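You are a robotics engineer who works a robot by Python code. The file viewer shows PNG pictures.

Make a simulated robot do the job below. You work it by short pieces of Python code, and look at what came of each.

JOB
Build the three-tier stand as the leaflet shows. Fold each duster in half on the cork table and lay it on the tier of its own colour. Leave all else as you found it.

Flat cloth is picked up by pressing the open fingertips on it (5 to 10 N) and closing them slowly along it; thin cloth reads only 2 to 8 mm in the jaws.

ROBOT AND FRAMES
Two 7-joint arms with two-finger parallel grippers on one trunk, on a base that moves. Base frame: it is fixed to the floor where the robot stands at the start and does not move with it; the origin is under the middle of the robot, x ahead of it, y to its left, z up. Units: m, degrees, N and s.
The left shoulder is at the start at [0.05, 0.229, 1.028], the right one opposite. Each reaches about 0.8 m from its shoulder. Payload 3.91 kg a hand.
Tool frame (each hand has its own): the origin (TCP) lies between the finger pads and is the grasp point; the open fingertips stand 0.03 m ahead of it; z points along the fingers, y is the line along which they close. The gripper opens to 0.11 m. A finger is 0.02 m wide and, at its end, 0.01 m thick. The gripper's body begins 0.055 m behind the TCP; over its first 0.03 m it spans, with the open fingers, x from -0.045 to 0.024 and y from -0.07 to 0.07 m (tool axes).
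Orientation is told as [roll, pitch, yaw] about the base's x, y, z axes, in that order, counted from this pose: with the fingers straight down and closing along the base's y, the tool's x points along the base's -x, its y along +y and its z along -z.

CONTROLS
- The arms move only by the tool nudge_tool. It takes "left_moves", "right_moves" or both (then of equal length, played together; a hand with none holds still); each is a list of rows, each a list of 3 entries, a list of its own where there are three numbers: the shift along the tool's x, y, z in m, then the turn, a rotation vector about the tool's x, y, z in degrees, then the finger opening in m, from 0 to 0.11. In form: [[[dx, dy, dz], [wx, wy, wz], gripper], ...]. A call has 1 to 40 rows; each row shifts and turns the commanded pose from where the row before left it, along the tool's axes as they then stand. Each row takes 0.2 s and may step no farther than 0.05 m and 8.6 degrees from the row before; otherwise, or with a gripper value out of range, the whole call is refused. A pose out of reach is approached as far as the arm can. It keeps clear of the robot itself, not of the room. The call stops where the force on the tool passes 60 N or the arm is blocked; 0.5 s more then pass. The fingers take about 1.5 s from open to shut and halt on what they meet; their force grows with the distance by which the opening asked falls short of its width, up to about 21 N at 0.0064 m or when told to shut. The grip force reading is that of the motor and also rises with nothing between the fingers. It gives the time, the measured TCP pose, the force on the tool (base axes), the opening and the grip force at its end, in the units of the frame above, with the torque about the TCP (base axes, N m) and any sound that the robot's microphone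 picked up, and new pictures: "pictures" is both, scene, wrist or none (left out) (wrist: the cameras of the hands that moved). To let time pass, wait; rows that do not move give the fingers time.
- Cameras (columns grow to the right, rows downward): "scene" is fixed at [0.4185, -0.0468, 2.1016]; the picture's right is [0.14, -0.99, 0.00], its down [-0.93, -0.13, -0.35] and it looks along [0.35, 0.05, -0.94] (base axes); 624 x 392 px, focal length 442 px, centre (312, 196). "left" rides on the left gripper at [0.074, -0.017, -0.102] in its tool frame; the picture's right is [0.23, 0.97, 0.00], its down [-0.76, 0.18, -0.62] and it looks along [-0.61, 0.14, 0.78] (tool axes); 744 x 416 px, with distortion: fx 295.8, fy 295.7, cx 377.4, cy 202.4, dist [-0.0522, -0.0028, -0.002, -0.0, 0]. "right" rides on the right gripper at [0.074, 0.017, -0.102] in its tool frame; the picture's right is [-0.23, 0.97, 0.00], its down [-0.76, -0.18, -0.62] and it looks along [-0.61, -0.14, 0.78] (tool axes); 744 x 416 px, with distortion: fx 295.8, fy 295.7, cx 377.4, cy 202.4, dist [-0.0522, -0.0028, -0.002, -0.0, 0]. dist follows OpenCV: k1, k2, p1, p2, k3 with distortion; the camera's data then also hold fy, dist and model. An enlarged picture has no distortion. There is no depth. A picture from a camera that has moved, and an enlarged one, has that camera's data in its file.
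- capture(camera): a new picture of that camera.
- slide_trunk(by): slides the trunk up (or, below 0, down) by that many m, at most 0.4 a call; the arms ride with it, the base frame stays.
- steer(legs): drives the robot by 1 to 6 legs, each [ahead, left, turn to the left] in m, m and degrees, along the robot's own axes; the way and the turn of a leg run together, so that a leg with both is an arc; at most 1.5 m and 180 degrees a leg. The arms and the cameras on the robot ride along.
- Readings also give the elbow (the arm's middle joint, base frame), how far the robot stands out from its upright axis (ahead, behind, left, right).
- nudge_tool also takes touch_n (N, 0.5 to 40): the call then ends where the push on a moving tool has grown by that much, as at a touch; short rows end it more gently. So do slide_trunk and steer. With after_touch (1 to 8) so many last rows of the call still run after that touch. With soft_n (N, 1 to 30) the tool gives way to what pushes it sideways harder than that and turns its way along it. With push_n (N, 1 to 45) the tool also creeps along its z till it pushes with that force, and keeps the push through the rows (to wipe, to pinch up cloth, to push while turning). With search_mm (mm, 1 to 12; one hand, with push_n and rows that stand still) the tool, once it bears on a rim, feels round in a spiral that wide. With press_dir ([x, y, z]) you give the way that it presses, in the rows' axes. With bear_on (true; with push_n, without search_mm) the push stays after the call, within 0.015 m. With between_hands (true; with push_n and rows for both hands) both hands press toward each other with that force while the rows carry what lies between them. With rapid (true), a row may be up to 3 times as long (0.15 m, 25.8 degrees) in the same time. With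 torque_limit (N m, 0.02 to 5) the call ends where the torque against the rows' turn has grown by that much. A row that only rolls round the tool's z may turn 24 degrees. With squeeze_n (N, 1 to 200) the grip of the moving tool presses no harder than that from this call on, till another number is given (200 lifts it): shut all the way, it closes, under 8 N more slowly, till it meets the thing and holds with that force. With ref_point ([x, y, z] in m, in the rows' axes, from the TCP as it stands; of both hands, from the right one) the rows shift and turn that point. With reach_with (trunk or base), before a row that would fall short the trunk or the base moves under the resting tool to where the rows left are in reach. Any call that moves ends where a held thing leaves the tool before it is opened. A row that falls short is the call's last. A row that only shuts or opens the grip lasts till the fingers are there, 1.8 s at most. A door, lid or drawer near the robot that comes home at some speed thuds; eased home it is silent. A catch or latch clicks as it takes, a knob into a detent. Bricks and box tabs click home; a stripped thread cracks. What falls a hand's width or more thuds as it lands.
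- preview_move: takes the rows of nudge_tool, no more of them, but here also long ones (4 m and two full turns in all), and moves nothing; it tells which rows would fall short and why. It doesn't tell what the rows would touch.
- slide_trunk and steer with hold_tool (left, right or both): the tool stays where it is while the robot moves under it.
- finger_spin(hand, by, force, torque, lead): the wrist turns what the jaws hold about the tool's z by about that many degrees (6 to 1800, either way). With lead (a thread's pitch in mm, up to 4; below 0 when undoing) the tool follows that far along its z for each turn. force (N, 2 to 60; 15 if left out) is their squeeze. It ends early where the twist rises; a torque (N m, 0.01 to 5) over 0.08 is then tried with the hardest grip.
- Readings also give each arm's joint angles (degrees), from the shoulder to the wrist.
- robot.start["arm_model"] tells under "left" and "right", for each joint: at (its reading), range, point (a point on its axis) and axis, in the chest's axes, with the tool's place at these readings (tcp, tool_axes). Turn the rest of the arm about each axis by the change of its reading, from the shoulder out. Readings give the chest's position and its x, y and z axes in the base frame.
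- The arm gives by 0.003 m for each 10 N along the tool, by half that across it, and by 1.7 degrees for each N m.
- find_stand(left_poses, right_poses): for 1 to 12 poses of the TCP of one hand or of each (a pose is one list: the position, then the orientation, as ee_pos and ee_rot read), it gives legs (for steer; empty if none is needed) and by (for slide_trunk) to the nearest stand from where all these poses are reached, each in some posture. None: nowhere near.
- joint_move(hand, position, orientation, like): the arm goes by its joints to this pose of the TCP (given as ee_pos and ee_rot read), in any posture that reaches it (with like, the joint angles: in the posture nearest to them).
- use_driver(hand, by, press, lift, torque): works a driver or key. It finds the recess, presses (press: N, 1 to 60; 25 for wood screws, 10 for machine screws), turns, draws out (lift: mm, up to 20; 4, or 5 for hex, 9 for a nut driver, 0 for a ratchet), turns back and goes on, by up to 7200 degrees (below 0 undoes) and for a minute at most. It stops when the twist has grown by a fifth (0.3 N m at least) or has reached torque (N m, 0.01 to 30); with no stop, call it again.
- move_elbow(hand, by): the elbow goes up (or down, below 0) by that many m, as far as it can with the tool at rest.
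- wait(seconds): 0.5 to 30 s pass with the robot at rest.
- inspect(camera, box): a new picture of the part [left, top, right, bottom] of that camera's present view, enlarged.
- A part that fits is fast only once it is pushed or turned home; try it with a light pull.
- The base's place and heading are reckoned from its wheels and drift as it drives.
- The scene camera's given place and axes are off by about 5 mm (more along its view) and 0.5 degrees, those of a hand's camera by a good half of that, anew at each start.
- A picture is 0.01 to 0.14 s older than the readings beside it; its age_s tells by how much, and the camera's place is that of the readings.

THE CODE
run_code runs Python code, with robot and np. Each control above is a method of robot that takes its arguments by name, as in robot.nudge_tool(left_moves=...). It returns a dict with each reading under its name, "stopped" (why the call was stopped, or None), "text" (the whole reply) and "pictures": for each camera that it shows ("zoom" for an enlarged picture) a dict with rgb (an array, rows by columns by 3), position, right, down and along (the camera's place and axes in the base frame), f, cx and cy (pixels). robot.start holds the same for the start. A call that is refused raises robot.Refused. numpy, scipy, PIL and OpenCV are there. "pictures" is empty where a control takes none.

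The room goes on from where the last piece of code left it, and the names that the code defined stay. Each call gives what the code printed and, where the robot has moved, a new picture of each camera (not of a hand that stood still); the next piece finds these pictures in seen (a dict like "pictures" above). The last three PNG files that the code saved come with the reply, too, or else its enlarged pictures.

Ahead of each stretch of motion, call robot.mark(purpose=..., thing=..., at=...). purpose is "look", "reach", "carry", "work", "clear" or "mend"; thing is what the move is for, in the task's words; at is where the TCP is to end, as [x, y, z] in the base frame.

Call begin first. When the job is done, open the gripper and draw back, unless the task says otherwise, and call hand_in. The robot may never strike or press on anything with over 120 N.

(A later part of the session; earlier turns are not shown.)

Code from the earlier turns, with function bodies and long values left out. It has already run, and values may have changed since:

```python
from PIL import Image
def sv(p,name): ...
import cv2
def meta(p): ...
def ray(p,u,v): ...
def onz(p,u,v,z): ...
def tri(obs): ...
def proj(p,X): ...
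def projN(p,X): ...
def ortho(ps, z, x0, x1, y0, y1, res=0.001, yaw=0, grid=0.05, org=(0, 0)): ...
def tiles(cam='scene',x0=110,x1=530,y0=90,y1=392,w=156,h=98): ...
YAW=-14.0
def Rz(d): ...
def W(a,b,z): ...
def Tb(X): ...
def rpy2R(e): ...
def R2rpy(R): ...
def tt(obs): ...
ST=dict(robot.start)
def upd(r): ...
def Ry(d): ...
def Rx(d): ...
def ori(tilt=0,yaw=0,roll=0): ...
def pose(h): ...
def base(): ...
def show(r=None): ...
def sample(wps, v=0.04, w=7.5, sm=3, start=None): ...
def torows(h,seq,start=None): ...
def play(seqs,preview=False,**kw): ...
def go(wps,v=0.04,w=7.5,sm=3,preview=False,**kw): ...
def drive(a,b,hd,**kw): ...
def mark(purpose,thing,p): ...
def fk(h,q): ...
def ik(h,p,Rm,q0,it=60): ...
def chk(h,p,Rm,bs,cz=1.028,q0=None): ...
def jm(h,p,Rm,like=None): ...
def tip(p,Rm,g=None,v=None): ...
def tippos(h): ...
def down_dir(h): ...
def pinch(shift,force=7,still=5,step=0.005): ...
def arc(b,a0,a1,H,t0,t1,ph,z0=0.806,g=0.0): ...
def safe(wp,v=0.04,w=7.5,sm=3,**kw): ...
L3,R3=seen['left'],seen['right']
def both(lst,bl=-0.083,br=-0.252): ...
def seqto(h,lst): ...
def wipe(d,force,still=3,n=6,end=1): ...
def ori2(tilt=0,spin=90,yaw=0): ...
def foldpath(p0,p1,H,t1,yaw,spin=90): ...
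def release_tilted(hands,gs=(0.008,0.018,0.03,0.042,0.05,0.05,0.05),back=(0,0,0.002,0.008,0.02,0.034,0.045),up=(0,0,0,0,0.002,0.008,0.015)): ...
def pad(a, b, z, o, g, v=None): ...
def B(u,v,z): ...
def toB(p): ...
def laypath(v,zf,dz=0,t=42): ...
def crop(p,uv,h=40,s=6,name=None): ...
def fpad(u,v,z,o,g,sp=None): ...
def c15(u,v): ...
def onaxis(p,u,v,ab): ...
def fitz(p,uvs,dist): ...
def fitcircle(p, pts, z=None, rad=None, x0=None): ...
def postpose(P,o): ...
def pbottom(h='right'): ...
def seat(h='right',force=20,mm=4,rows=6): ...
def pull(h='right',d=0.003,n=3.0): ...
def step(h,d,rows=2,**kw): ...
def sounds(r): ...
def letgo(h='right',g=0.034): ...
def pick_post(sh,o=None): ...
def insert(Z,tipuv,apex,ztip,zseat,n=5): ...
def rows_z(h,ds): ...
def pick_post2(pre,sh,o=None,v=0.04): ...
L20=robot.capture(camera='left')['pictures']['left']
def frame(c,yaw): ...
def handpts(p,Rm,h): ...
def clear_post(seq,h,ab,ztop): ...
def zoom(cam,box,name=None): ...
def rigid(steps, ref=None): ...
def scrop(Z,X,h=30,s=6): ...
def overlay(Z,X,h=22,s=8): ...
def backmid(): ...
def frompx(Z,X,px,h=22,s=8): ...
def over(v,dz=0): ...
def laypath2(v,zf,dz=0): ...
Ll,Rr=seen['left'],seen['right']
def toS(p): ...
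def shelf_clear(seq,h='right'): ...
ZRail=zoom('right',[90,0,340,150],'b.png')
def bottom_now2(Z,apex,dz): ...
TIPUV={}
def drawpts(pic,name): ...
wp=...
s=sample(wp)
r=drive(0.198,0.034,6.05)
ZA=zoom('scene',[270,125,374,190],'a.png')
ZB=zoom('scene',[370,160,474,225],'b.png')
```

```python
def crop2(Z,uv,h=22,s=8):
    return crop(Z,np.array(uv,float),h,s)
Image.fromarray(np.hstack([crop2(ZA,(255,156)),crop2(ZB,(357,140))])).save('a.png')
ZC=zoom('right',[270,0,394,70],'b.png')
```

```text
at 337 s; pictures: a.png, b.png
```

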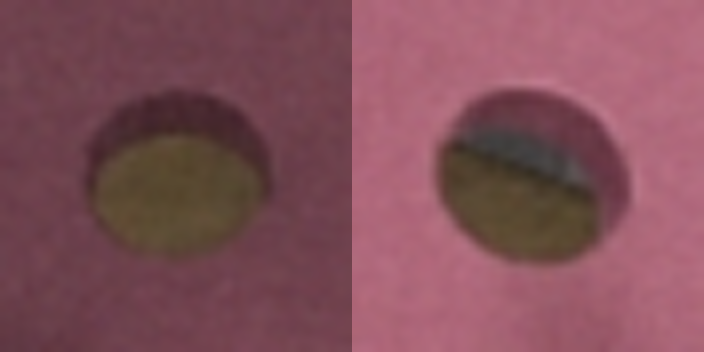

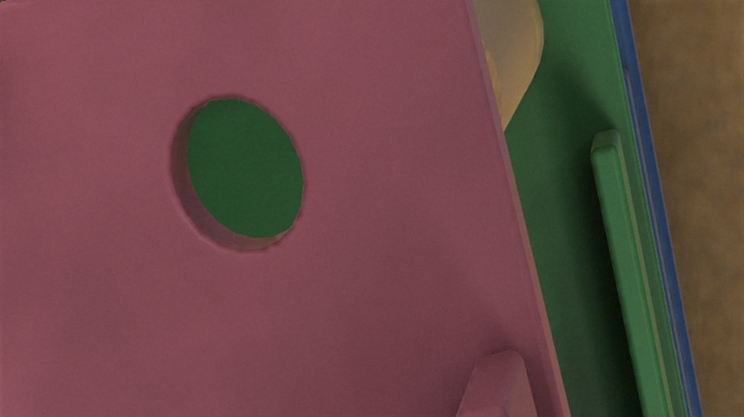

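```python
uA=np.array([255,156])-22+(np.array([179,174.5])+0.5)/8-0.5; uB=np.array([357,140])-22+(np.array([181.5,176.5])+0.5)/8-0.5
TT={k:Tb(onz(Z,*uv,1.015)) for k,(Z,uv) in TIPUV.items()}
Lp=np.linalg.norm(TT['BL']-TT['BR'])
def holes(ZA,uA,ZB,uB):
    zs=np.arange(1.0,1.1,0.0001); d=np.array([np.linalg.norm(Tb(onz(ZA,*uA,z))-Tb(onz(ZB,*uB,z))) for z in zs]); z=zs[np.argmin(abs(d-Lp))]
    return z,Tb(onz(ZA,*uA,z)),Tb(onz(ZB,*uB,z))
z,HA,HB=holes(ZA,uA,ZB,uB); print(z,HA,HB,TT['BL'],TT['BR'])
ang=lambda A,B_: np.degrees(np.arctan2(B_[0]-A[0],A[1]-B_[1]))
print('yaw holes',ang(HA,HB),'pins',ang(TT['BL'],TT['BR']),'shift',((TT['BL']+TT['BR'])-(HA+HB))[:2]/2)
for z in (1.05,1.055,1.06): print(z,((TT['BL']+TT['BR'])-(Tb(onz(ZA,*uA,z))+Tb(onz(ZB,*uB,z))))[:2]/2)
print(fitz(seen['right'],[(308,27),(54,108)],0.151))
```

```text
1.0594999999999934 [0.9    0.2495 1.0595] [ 0.9267 -0.0614  1.0595] [0.8989 0.2512 1.015 ] [ 0.9232 -0.06    1.015 ]
yaw holes 4.91869869599303 pins 4.449163239193508 shift [-0.0023  0.0015]
1.05 [-0.0068  0.0012]
1.055 [-0.0044  0.0013]
1.06 [-0.0021  0.0015]
(np.float64(1.0498999999999703), [array([ 0.7595, -0.0878,  1.0499]), array([ 0.9102, -0.0783,  1.0499])])
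at 337 s; pictures: none, as the robot has not moved
```

```python
ref=backmid(); dx=[-0.0032,0.0015]
st=[([dx[0]*0.6,dx[1]*0.6,-0.008],-0.28,0,0),([dx[0],dx[1],-0.018],-0.47,0,0),([dx[0],dx[1],-0.028],-0.47,0,0)]+[([dx[0],dx[1],-z_],-0.47,0,0) for z_ in np.arange(0.032,0.0645,0.004)]
sq=rigid(st,ref); z0=[pose(h)[0][2] for h in('left','right')]
r=play(sq,touch_n=4.5); show(r); print('down',[z0[i]-pose(h)[0][2] for i,h in enumerate(('left','right'))])
ZA=zoom('scene',[270,125,374,190],'a.png'); ZB=zoom('scene',[370,160,474,225],'b.png'); ZC=zoom('right',[270,0,394,70],'c.png')
```

```text
t 340.5 stopped: stopped in row 12 (left hand): the force on the tool changed by as much as was asked; the commanded pose now lies on the row's line, as far along as the tool got
left p [0.7248 0.1665 1.0379] rpy [-0.5  0.3 93.5] w 0.0038 grip 21.0 F [-0.7  0.3 -1.1] T [-0.18  0.02  0.07] q [123.4, 10.8, -112.0, 59.9, -54.8, 94.1, -48.5] elb [0.477 0.338 1.192]
right p [ 0.7345 -0.0258  1.0404] rpy [-0.2 -0.3 93.4] w 0.0038 grip 20.9 F [-0.   0.1 -1.1] T [-0.14  0.08 -0.14] q [114.3, 21.5, -92.4, 67.8, 108.8, -104.1, -39.1] elb [ 0.55 -0.25  1.15]
base [0.197 0.04  6.2  ] chest z 1.0287
  > left joints allow a turn about the tool's z of: [130.0, -230.0]
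  > right joints allow a turn about the tool's z of: [220.0, -130.0]
  > stopped in row 12 (left hand): the force on the tool changed by as much as was asked; the commanded pose now lies on the row's line, as far along as the tool got
down [np.float64(0.055299999999999905), np.float64(0.05489999999999995)]
at 340 s; pictures: scene, right, left, a.png, b.png, c.png
```

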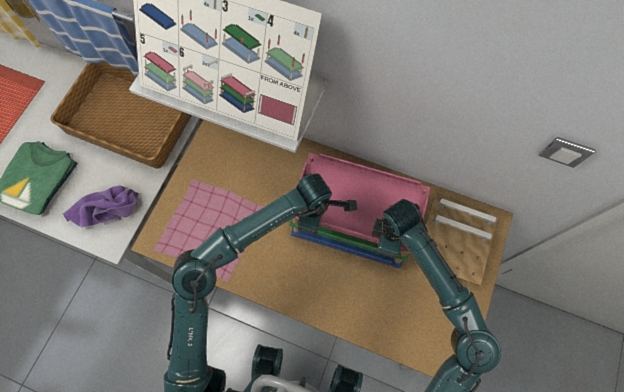

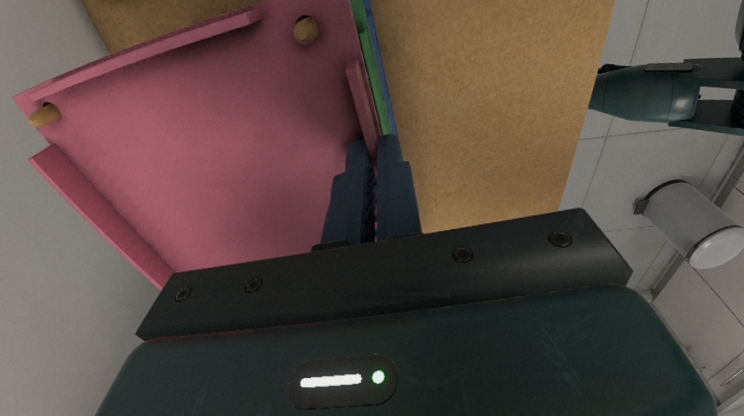

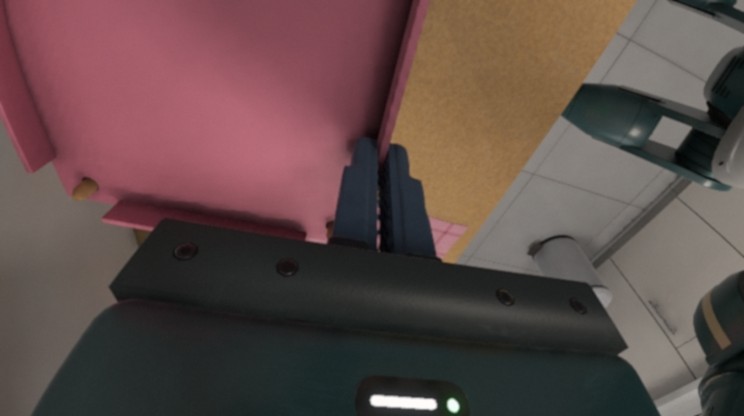

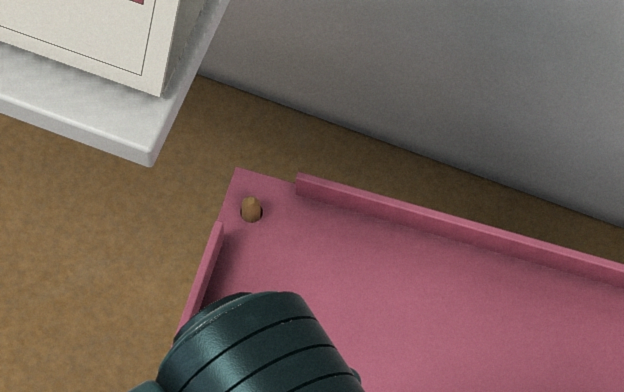

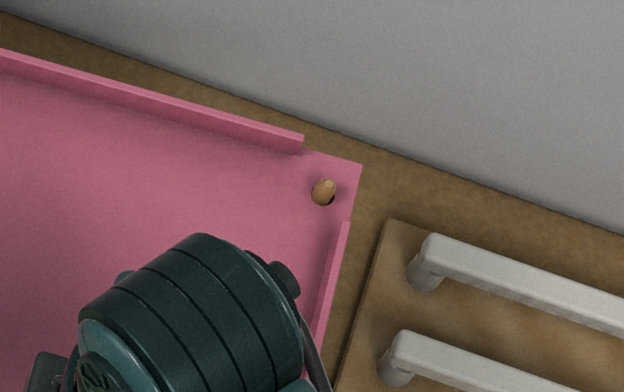

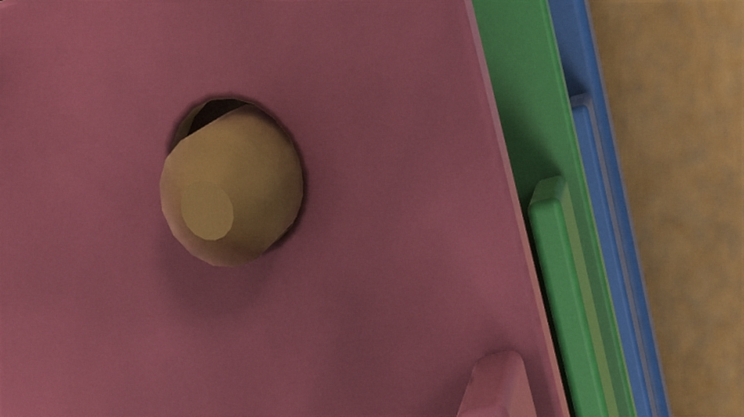

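```python
print([l for l in r['text'].split('\n') if l.startswith(('stands','trunk'))])
ZS=zoom('scene',[415,180,519,245],'a.png')
PS2=[zoom('scene',b) for b in ([400,170,556,268],[400,240,556,338],[400,294,556,392])]
im=ortho(PS2,0.845,0.8,1.1,-0.4,-0.05,res=0.0005,yaw=YAW,grid=0.02); Image.fromarray(im).save('b.png')
sv(ZRail,'c.png')
bs=(0.195,-0.06,50)
q=chk('right',[0.93,-0.25,0.855],ori(30,90),bs)
q=chk('right',[0.793,0.225,1.05],ori(30,4),bs,q0=q)
q=chk('right',[0.983,-0.23,0.86],Ry(-8)@ori(0,90),bs,q0=q)
q=chk('right',[0.83,-0.085,1.06],ori(0,4),bs,q0=q)
```

```text
['trunk travel left (down, up): [-0.249, 0.254]', 'stands out: [0.59, 0.3, 0.34, 0.39]']
right [ 0.93  -0.25   0.855] err 0.0000 q [ 95.  96. -96.  57. 120. -84. -82.] elb [ 0.63 -0.38  1.02] wr [ 0.93 -0.35  1.02]
right [0.793 0.225 1.05 ] err 0.0000 q [ 113.   32.  -94.   70.   75. -100.   79.] elb [ 0.68 -0.07  1.13] wr [0.7  0.22 1.21]
right [ 0.983 -0.23   0.86 ] err 0.0000 q [ 94.  84. -91.  56.  85. -86. -68.] elb [ 0.67 -0.32  1.03] wr [ 0.96 -0.23  1.05]
right [ 0.83  -0.085  1.06 ] err 0.0143 q [ 140.   73. -112.   81.  100. -115.   54.] elb [ 0.67 -0.3   1.11] wr [ 0.83 -0.09  1.25]
at 340 s; pictures: a.png, b.png, c.png
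```

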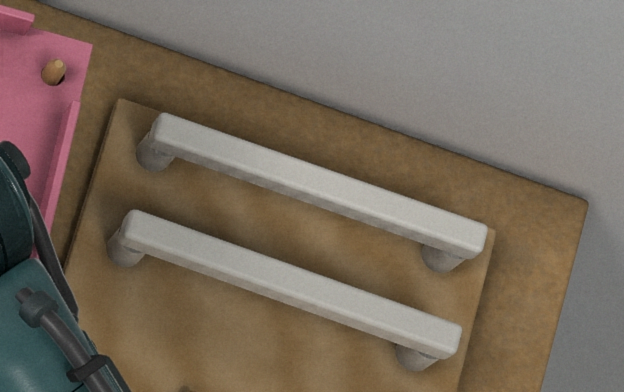

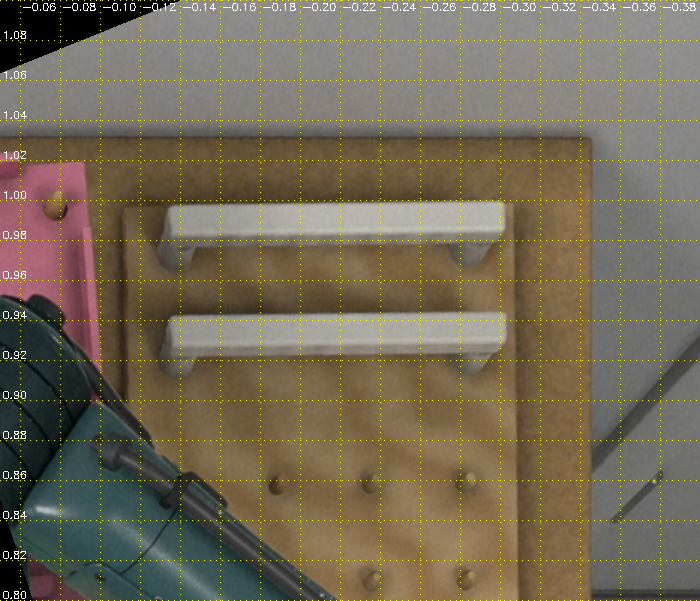

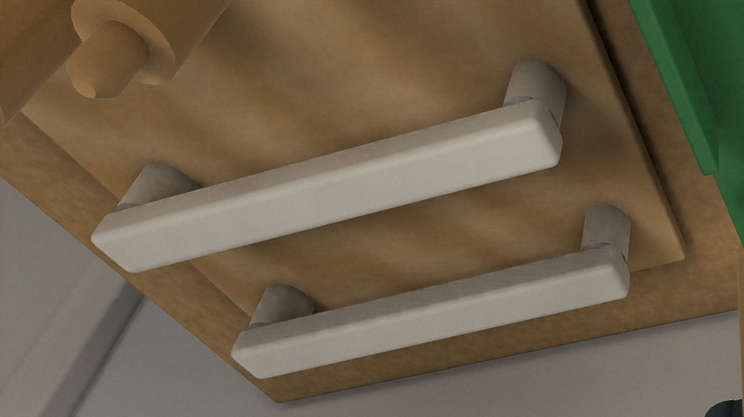

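```python
mark('clear','pink tray',[0.50,-0.38,1.08])
r=play({h:[(pose(h)[0],pose(h)[1],0.03)] for h in('left','right')})
(pl_,Rl),(pr_,Rr)=pose('left'),pose('right')
wp={'left':[(pl_+[0,0,0.04],Rl,0.03,0.025),(pl_+[-0.06,0.02,0.055],Rl,0.03),(np.array([0.535,0.33,1.05]),Rl,0.044)],
    'right':[(pr_+[0,0,0.04],Rr,0.03,0.025),(pr_+[-0.06,-0.04,0.055],ori(5,85),0.03),(np.array([0.50,-0.38,1.06]),ori(30,46),0.03)]}
r=safe(wp)
mark('reach','rail',[0.921,-0.245,0.86])
r=drive(0.195,-0.06,50); show(r)
ZS=zoom('scene',[270,130,530,293],'a.png')
```

```text
15 rows; every row is in reach
t 347.4 stopped: None
left p [0.2437 0.3827 1.0504] rpy [ -0.7   0.3 136.3] w 0.0442 grip 0.1 F [-0.3  0.1 -0.1] T [-0.01 -0.05  0.  ] q [142.9, 56.0, -113.8, 110.4, -56.7, 100.0, -41.3] elb [-0.052  0.378  1.174]
right p [ 0.7024 -0.1639  1.0596] rpy [  0.  -29.9  88.8] w 0.0298 grip 0.1 F [0.2 0.  0.4] T [-0.04  0.03  0.01] q [130.1, 105.7, -78.0, 113.7, 117.5, -112.6, -18.2] elb [ 0.595 -0.415  0.99 ]
base [ 0.197 -0.063 48.9  ] chest z 1.0287
at 347 s; pictures: scene, right, left, a.png
```

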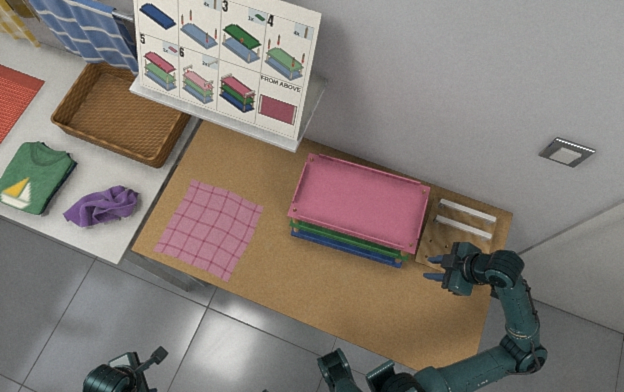

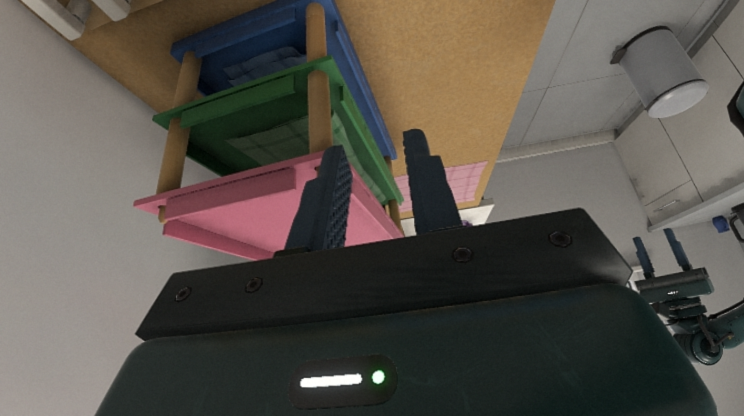

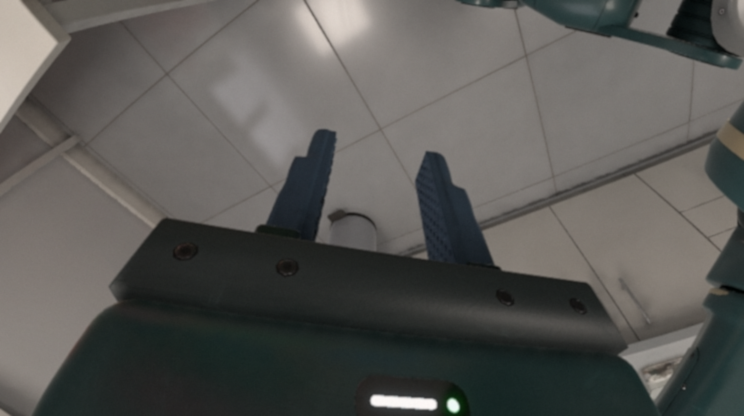

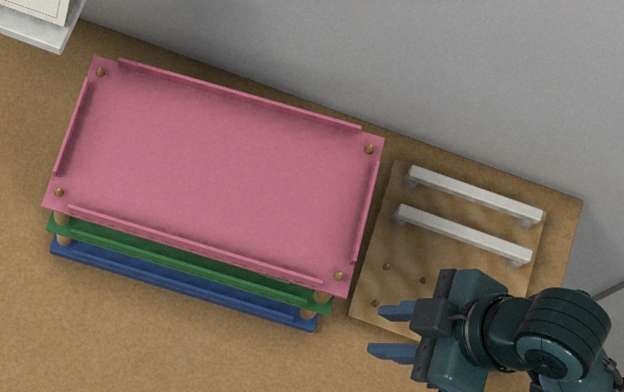

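```python
ZE=zoom('right',[110,150,234,220],'a.png'); ZF=zoom('right',[260,110,384,200],'b.png'); ZG=zoom('right',[20,0,144,70],'c.png')
ZT2=[zoom('scene',b) for b in ([270,145,374,210],[360,175,464,240],[260,190,364,255],[355,225,459,290])]
CRs=robot.capture(camera='right')['pictures']['right']
```

```text
at 347 s; pictures: a.png, b.png, c.png
```

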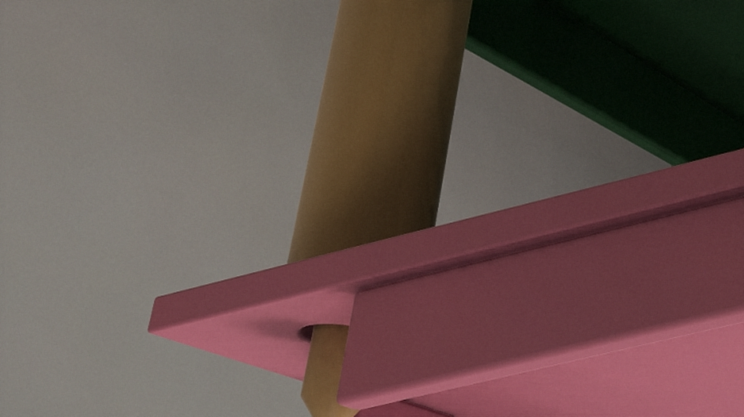

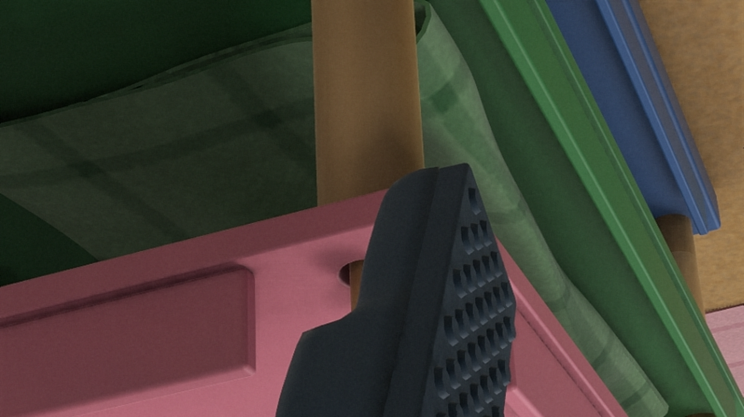

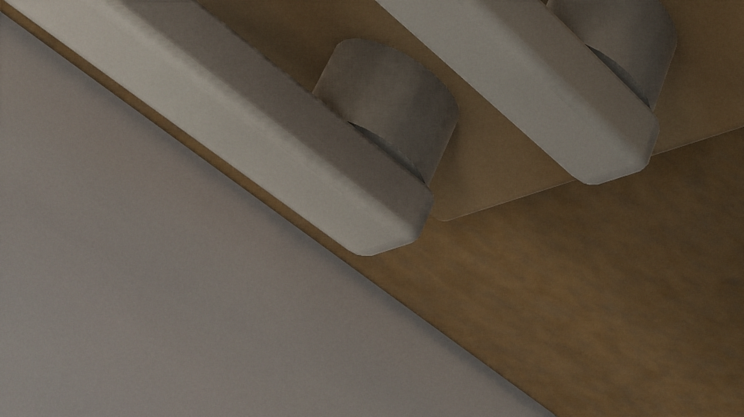

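```python
for z in(0.84,0.845):
    print(z,'front',(Tb(onz(ZG,590,184,z))+Tb(onz(ZG,648,165,z)))/2,'back',(Tb(onz(ZG,365,255,z))+Tb(onz(ZG,418,238,z)))/2)
def height_over(Z,uv_bot,uv_top,zb):
    Pb=Tb(onz(Z,*uv_bot,zb)); hs=np.arange(0,0.06,0.0001); e=[np.linalg.norm(proj(Z,W(*(Pb+[0,0,h])))-np.array(uv_top)) for h in hs]; return Pb,hs[np.argmin(e)],min(e)
for zb in (0.995,0.998,1.002):
    print(zb,'rim',height_over(ZE,(356,292),(340,401),zb),'hole',Tb(onz(ZE,325,334,zb)),'plate',height_over(ZE,(156,297),(149,331),zb-0.005))
print('table back edge',Tb(onz(ZG,555,416,0.796)),Tb(onz(ZG,0,14,0.796)))
print('pins',[ (k,Tb(onz(Z,*uv,1.01))[:2]) for k,(Z,uv) in TIPUV.items()])
ims=[overlay(Z,(*TT[k][:2],1.015),h=22,s=8) for Z,k in zip(ZT2,['BL','BR','FL','FR'])]
Image.fromarray(np.hstack(ims)).save('a.png')
```

```text
0.84 front [ 0.9161 -0.1581  0.84  ] back [ 0.9726 -0.1595  0.84  ]
0.845 front [ 0.9118 -0.1603  0.845 ] back [ 0.9672 -0.1617  0.845 ]
0.995 rim (array([ 0.9006, -0.089 ,  0.995 ]), np.float64(0.018000000000000002), np.float64(2.9488584061706193)) hole [ 0.9175 -0.0784  0.995 ] plate (array([ 0.9355, -0.0922,  0.99  ]), np.float64(0.0058000000000000005), np.float64(0.5903722284211268))
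0.998 rim (array([ 0.895 , -0.0938,  0.998 ]), np.float64(0.0175), np.float64(2.9400777598034846)) hole [ 0.9115 -0.0835  0.998 ] plate (array([ 0.9293, -0.0967,  0.993 ]), np.float64(0.0057), np.float64(0.6236684839983001))
1.002 rim (array([ 0.8876, -0.1003,  1.002 ]), np.float64(0.016900000000000002), np.float64(2.9409294741527816)) hole [ 0.9035 -0.0904  1.002 ] plate (array([ 0.921 , -0.1028,  0.997 ]), np.float64(0.0055000000000000005), np.float64(0.6078205105916935))
table back edge [ 1.0362 -0.0923  0.796 ] [ 1.0319 -0.1968  0.796 ]
pins [('BL', array([0.9012, 0.2521])), ('BR', array([ 0.9255, -0.0606])), ('FL', array([0.7494, 0.2393])), ('FR', array([ 0.7739, -0.0733]))]
at 347 s; pictures: a.png
```

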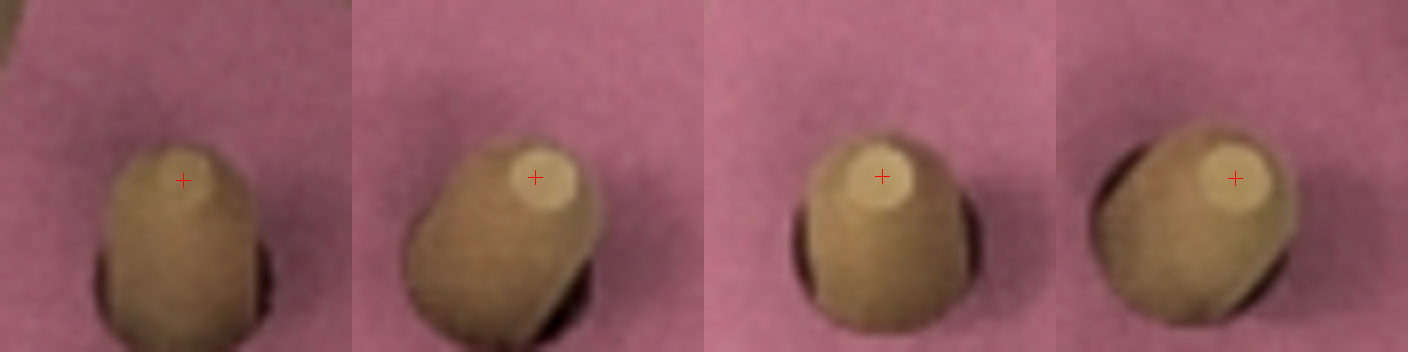

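```python
o=ori(30,90.5)
r=safe({'right':[(np.array([0.80,-0.25,1.0]),o,0.032),tip([0.912,-0.258,0.91],o,0.032),tip([0.918,-0.258,0.882],o,0.032,0.025)]}); show(r)
CR=robot.capture(camera='right')['pictures']['right']
ZA=zoom('right',[250,0,436,105],'a.png'); ZB=zoom('right',[130,60,410,217],'b.png')
```

```text
11 rows; every row is in reach
t 349.9 stopped: None
left p [0.2435 0.3825 1.0505] rpy [ -0.7   0.3 136.3] w 0.0442 grip 0.1 F [-0.2  0.   0.1] T [ 0.01 -0.04  0.  ] q [142.9, 56.0, -113.8, 110.4, -56.7, 99.9, -41.3] elb [-0.052  0.378  1.174]
right p [ 0.9186 -0.2728  0.9078] rpy [  0.2 -30.1  90.3] w 0.0328 grip 0.1 F [0.1 0.1 0.5] T [-0.05  0.02  0.  ] q [97.0, 96.9, -85.8, 57.1, 113.0, -93.8, -78.3] elb [ 0.623 -0.393  1.028]
base [ 0.197 -0.063 48.9  ] chest z 1.0288
  > right joints allow a turn about the tool's z of: [250.0, -90.0]
at 350 s; pictures: scene, right, a.png, b.png
```

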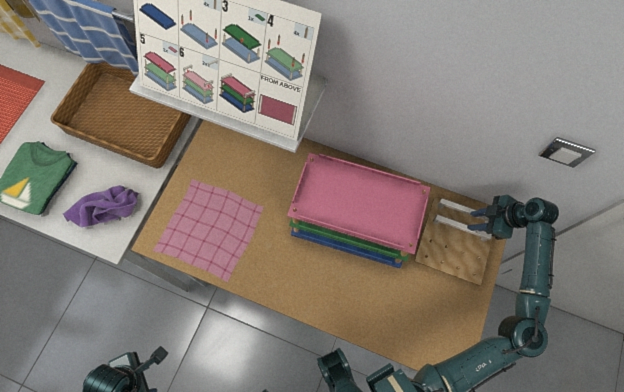

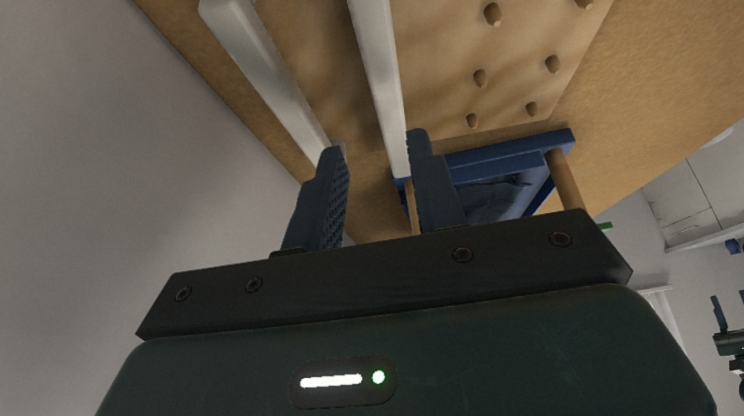

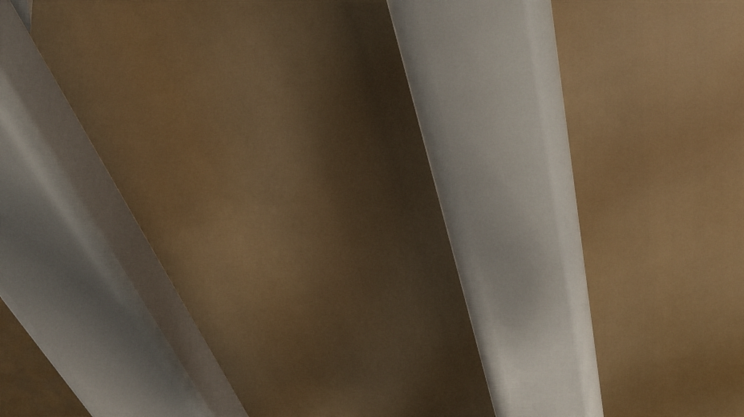

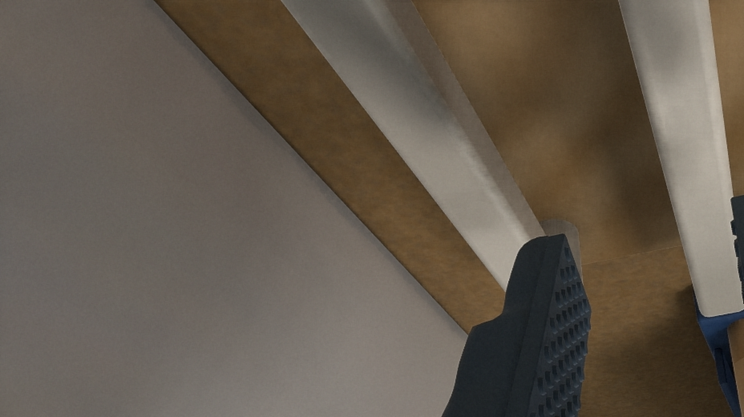

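```python
print('cam',Tb(CR['position']))
im=ortho([CR,ZB,ZA],0.84,0.86,1.06,-0.36,-0.12,res=0.0003,yaw=YAW,grid=0.02); Image.fromarray(im).save('a.png')
ZC=zoom('right',[180,0,304,70],'b.png'); ZD=zoom('right',[330,125,454,195],'c.png')
# far end of the front rail seen in both views
print(tt([(ZG,619,174.5),(ZB,721,314)]))
```

```text
cam [ 0.9018 -0.3877  0.9599]
(array([ 0.9106, -0.161 ,  0.8482]), array([0.0012, 0.0012]))
at 350 s; pictures: a.png, b.png, c.png
```

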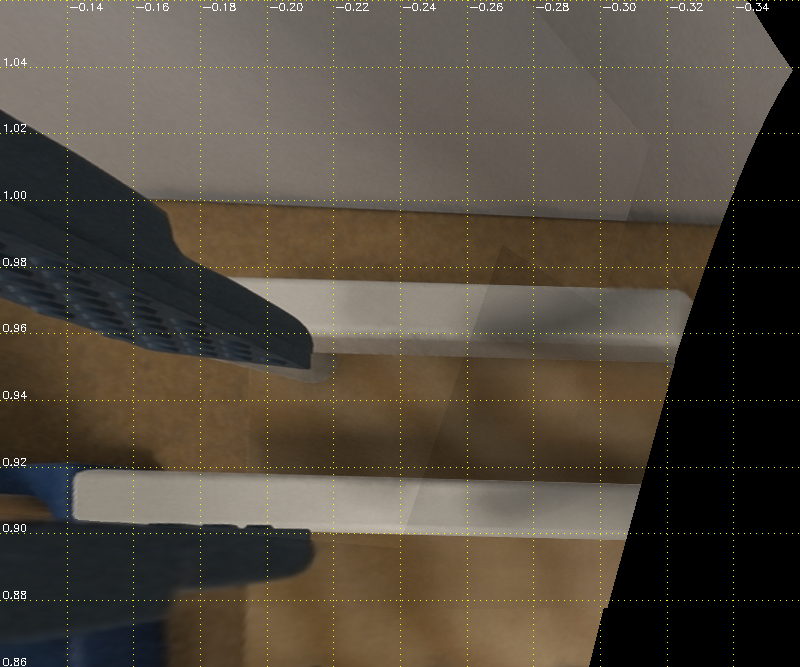

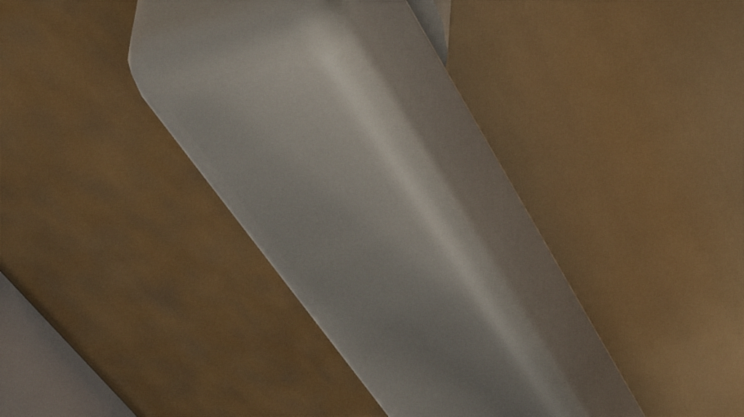

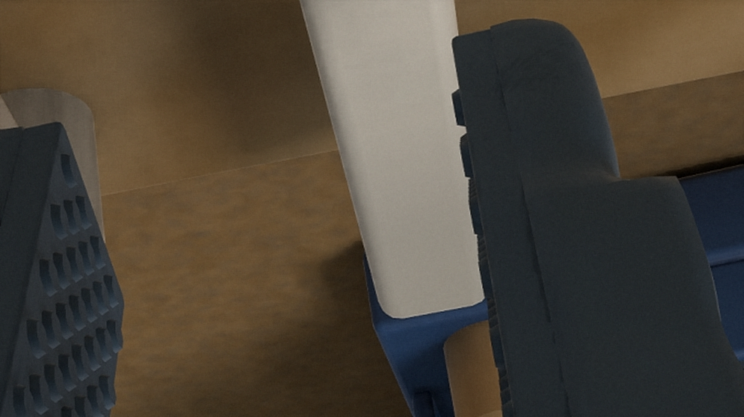

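```python
o=ori(30,88.4); G=np.array([0.9075,-0.258,0.8365])
r=safe({'right':[tip(G+[0,0,0.024],o,0.032,0.015),tip(G,o,0.032,0.012)]},sm=2)
print(tippos('right'),Tb(ST['right_ft_force']).round(1))
ZP=zoom('right',[280,0,466,190],'a.png')
im=ortho([robot.capture(camera='right')['pictures']['right']],0.849,0.86,1.0,-0.36,-0.12,res=0.0003,yaw=YAW,grid=0.02); Image.fromarray(im).save('b.png')
```

```text
5 rows; every row is in reach
[ 0.9071 -0.2576  0.8366] [0.  0.2 0.4]
at 351 s; pictures: scene, right, a.png, b.png
```

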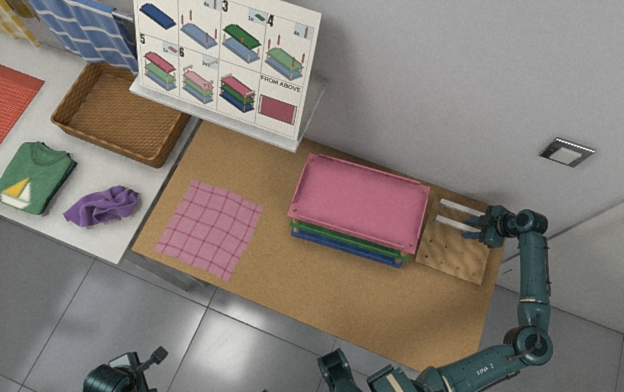

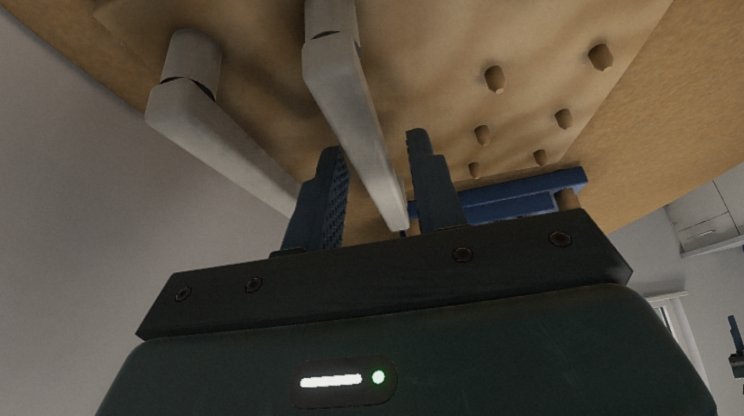

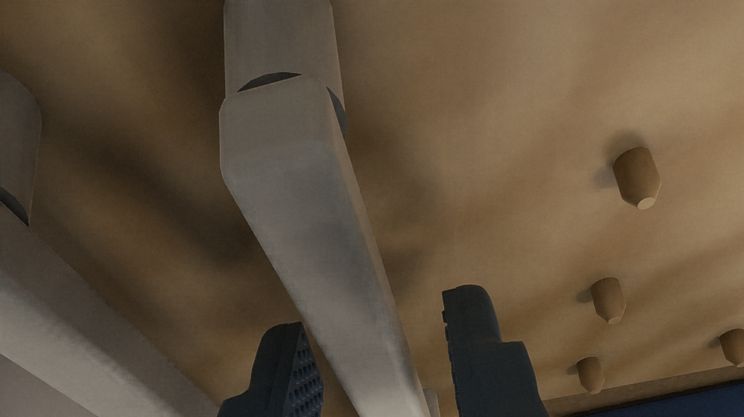

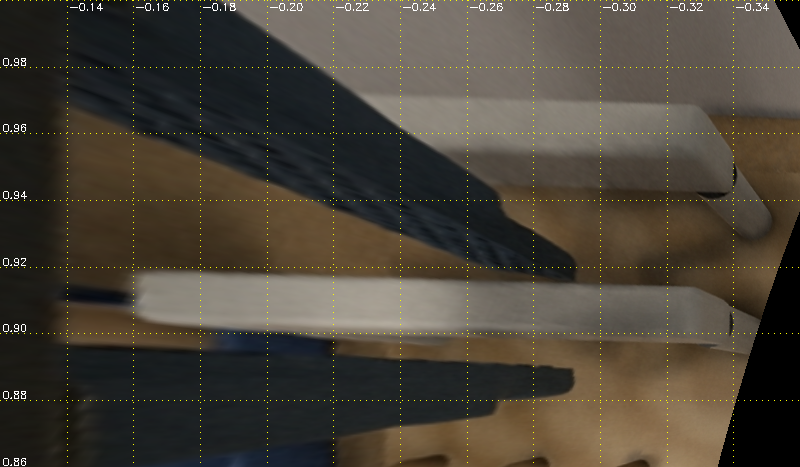

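```python
p,Rm=pose('right'); r=play({'right':[(p,Rm,0.0)]})
print('grip',ST['right_width'],pose('right')[0],Tb(ST['right_ft_force']).round(1),Tb(ST['right_torque']).round(2))
RK=pose('right'); CK=robot.capture(camera='right')['pictures']['right']
ZK1=zoom('right',[270,0,394,70]); ZK2=zoom('right',[335,185,459,255])
im=ortho([CK],0.849,0.86,1.0,-0.36,-0.12,res=0.0003,yaw=YAW,grid=0.02); Image.fromarray(im).save('a.png'); sv(ZK1,'b.png'); sv(ZK2,'c.png')
```

```text
grip 0.0152 [ 0.9068 -0.2726  0.8627] [0.5 0.1 0.3] [-0.02  0.01  0.  ]
at 352 s; pictures: scene, right, a.png, b.png, c.png
```

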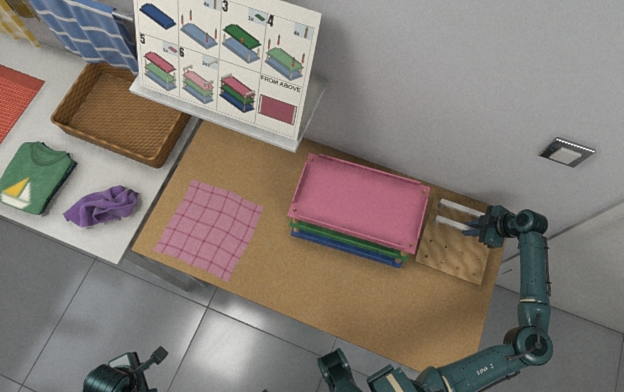

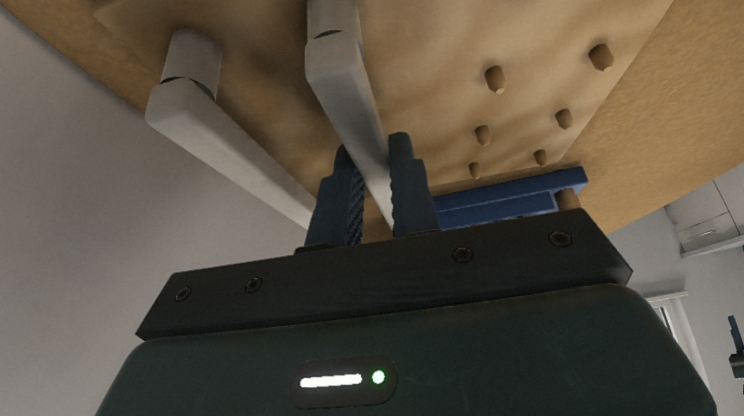

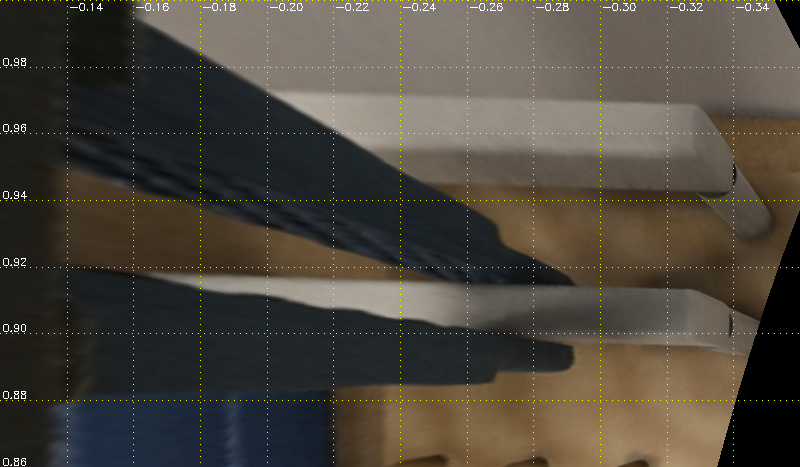

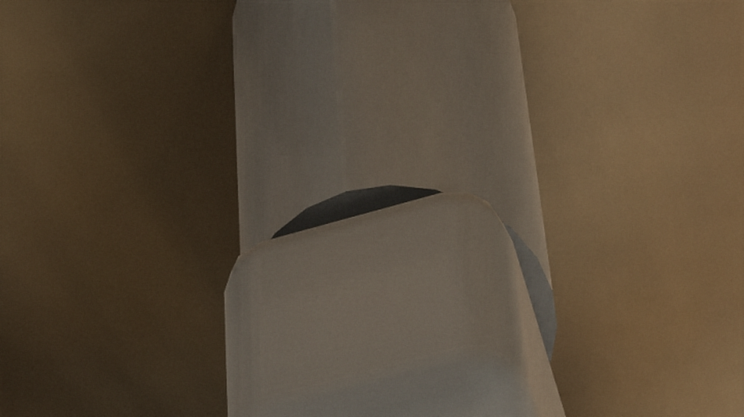

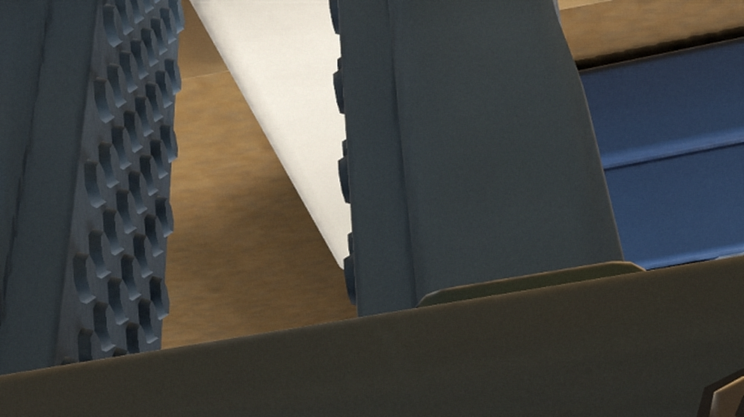

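```python
def campose(p,Rm,h='right',like=None):
    like=CK if like is None else like; p0,R0_=RK
    out=dict(like); T_=Rm@R0_.T
    out['position']=W(*(p+T_@(Tb(like['position'])-p0)))
    for k in('right','down','along'): out[k]=W(*(T_@Tb(like[k])))
    return out
RC=RK[1].T@(np.array([0.9078,-0.2455,0.849])-RK[0])      # bar top centre in the tool
RD=RK[1].T@(Rz(88.4)@np.array([1,0,0.])); RU=RK[1].T@np.array([0,0,1.])
def railpose(c,o,g=0.0): return (np.array(c)-o@RC,o,g)
o=ori(30,2.5)
for c in ([0.765,0.15,1.09],[0.76,0.13,1.09],[0.78,0.14,1.085],[0.75,0.16,1.1]):
    p_,R_,_=railpose(c,o); C_=campose(p_,R_)
    print(c,'FL',proj(C_,W(0.740,0.219,1.021)).round(),'BL',proj(C_,W(0.892,0.2256,1.021)).round())
fin=[railpose([0.816,0.2223,z],o) for z in(1.08,1.042)]
print('shelf',shelf_clear(fin),fin[0][0])
```

```text
[0.765, 0.15, 1.09] FL [489.  29.] BL [467. 163.]
[0.76, 0.13, 1.09] FL [524.  30.] BL [486. 162.]
[0.78, 0.14, 1.085] FL [518.   5.] BL [481. 159.]
[0.75, 0.16, 1.1] FL [463.  43.] BL [453. 163.]
shelf 0.02368625746861803 [0.7889 0.2214 1.0937]
at 352 s; pictures: none, as the robot has not moved
```

```python
o=ori(30,2.5); p,Rm=pose('right')
mark('carry','rail',railpose([0.816,0.2223,1.042],o)[0])
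wp=[(p+[0,0,0.012],Rm,0.0,0.012),(p+[0,0,0.04],Rm,0.0,0.025),railpose([0.87,-0.245,1.0],ori(30,72)),railpose([0.82,-0.20,1.085],ori(30,52)),railpose([0.775,0.0,1.095],ori(30,22)),railpose([0.765,0.15,1.09],o)]
s=sample({'right':wp})
far=np.array([x[0]+x[1]@(RC+0.085*RD-0.037*RU) for x in s['right']]); print(far.round(3))
r=safe({'right':wp}); show(r)
C1=robot.capture(camera='right')['pictures']['right']
uvF=proj(C1,W(0.740,0.219,1.021)); uvB=proj(C1,W(0.892,0.2256,1.021))
def zbox(uv,w=124,h=70):
    x=int(np.clip(uv[0]-w/2,0,744-w)); y=int(np.clip(uv[1]-h/2,0,416-h)); return [x,y,x+w,y+h]
ZF=zoom('right',zbox(uvF),'a.png'); ZB=zoom('right',zbox(uvB),'b.png'); ZK3=zoom('right',[270,0,394,70],'c.png')
```

```text
[[ 0.91  -0.161  0.815]
 [ 0.91  -0.161  0.827]
 [ 0.909 -0.16   0.849]
 [ 0.907 -0.161  0.881]
 [ 0.902 -0.162  0.917]
 [ 0.897 -0.161  0.952]
 [ 0.891 -0.155  0.983]
 [ 0.883 -0.145  1.012]
 [ 0.876 -0.132  1.037]
 [ 0.871 -0.109  1.049]
 [ 0.869 -0.08   1.051]
 [ 0.866 -0.05   1.053]
 [ 0.863 -0.021  1.055]
 [ 0.858  0.007  1.056]
 [ 0.855  0.036  1.057]
 [ 0.854  0.065  1.057]
 [ 0.853  0.095  1.055]
 [ 0.852  0.124  1.054]
 [ 0.851  0.146  1.053]
 [ 0.85   0.154  1.053]]
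20 rows; every row is in reach
t 356.4 stopped: None
left p [0.2436 0.3825 1.0504] rpy [ -0.7   0.3 136.3] w 0.0442 grip 0.1 F [-0.2 -0.   0. ] T [ 0.04 -0.03  0.  ] q [142.9, 56.1, -113.8, 110.5, -56.8, 99.9, -41.3] elb [-0.052  0.378  1.175]
right p [0.7384 0.1492 1.1039] rpy [ -0.2 -29.8   2.6] w 0.0152 grip 21.1 F [-0.5  0.2 -0.8] T [-0.02 -0.07  0.01] q [128.9, 38.8, -102.0, 87.3, 88.7, -105.2, 87.5] elb [ 0.667 -0.143  1.185]
base [ 0.197 -0.063 48.9  ] chest z 1.0294
  > right joints allow a turn about the tool's z of: [80.0, -260.0]
at 356 s; pictures: scene, right, a.png, b.png, c.png
```

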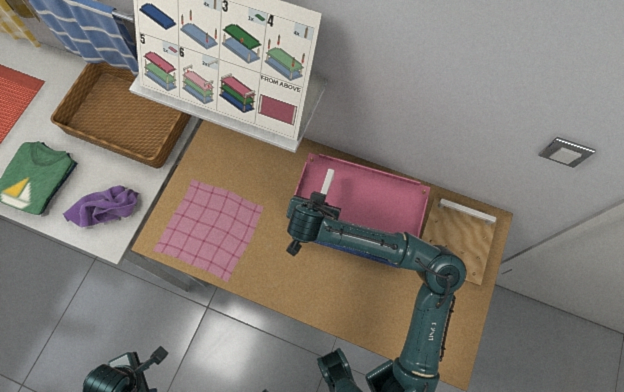

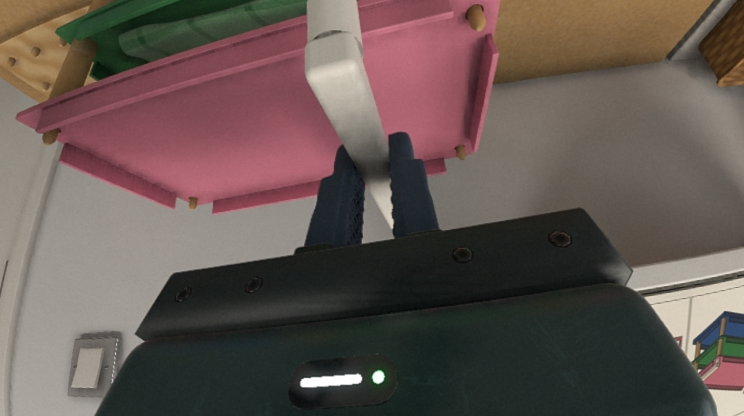

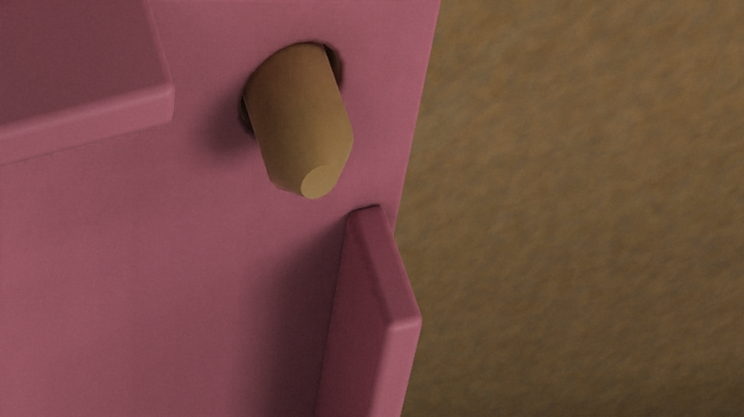

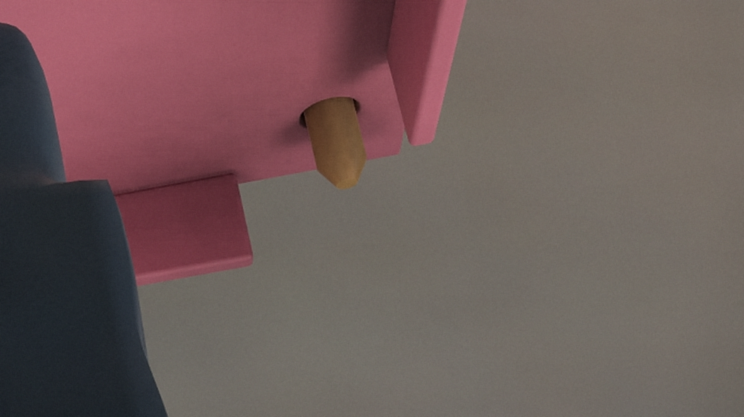

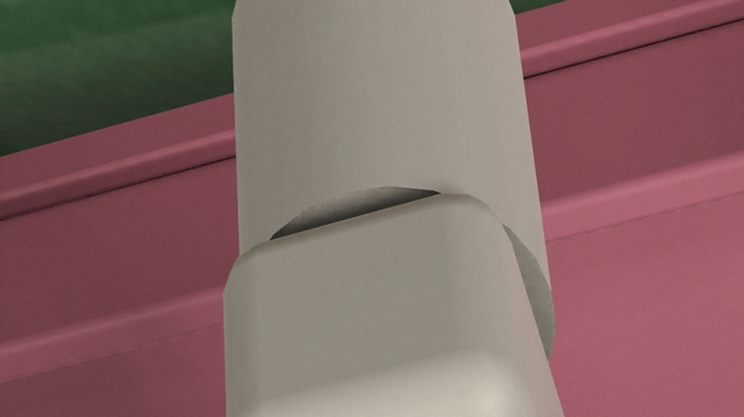

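```python
ZF2=zoom('right',zbox((50,135)),'a.png'); ZB2=zoom('right',zbox((193,203)),'b.png'); ZS=zoom('scene',[280,150,384,215],'c.png')
```

```text
at 356 s; pictures: a.png, b.png, c.png
```

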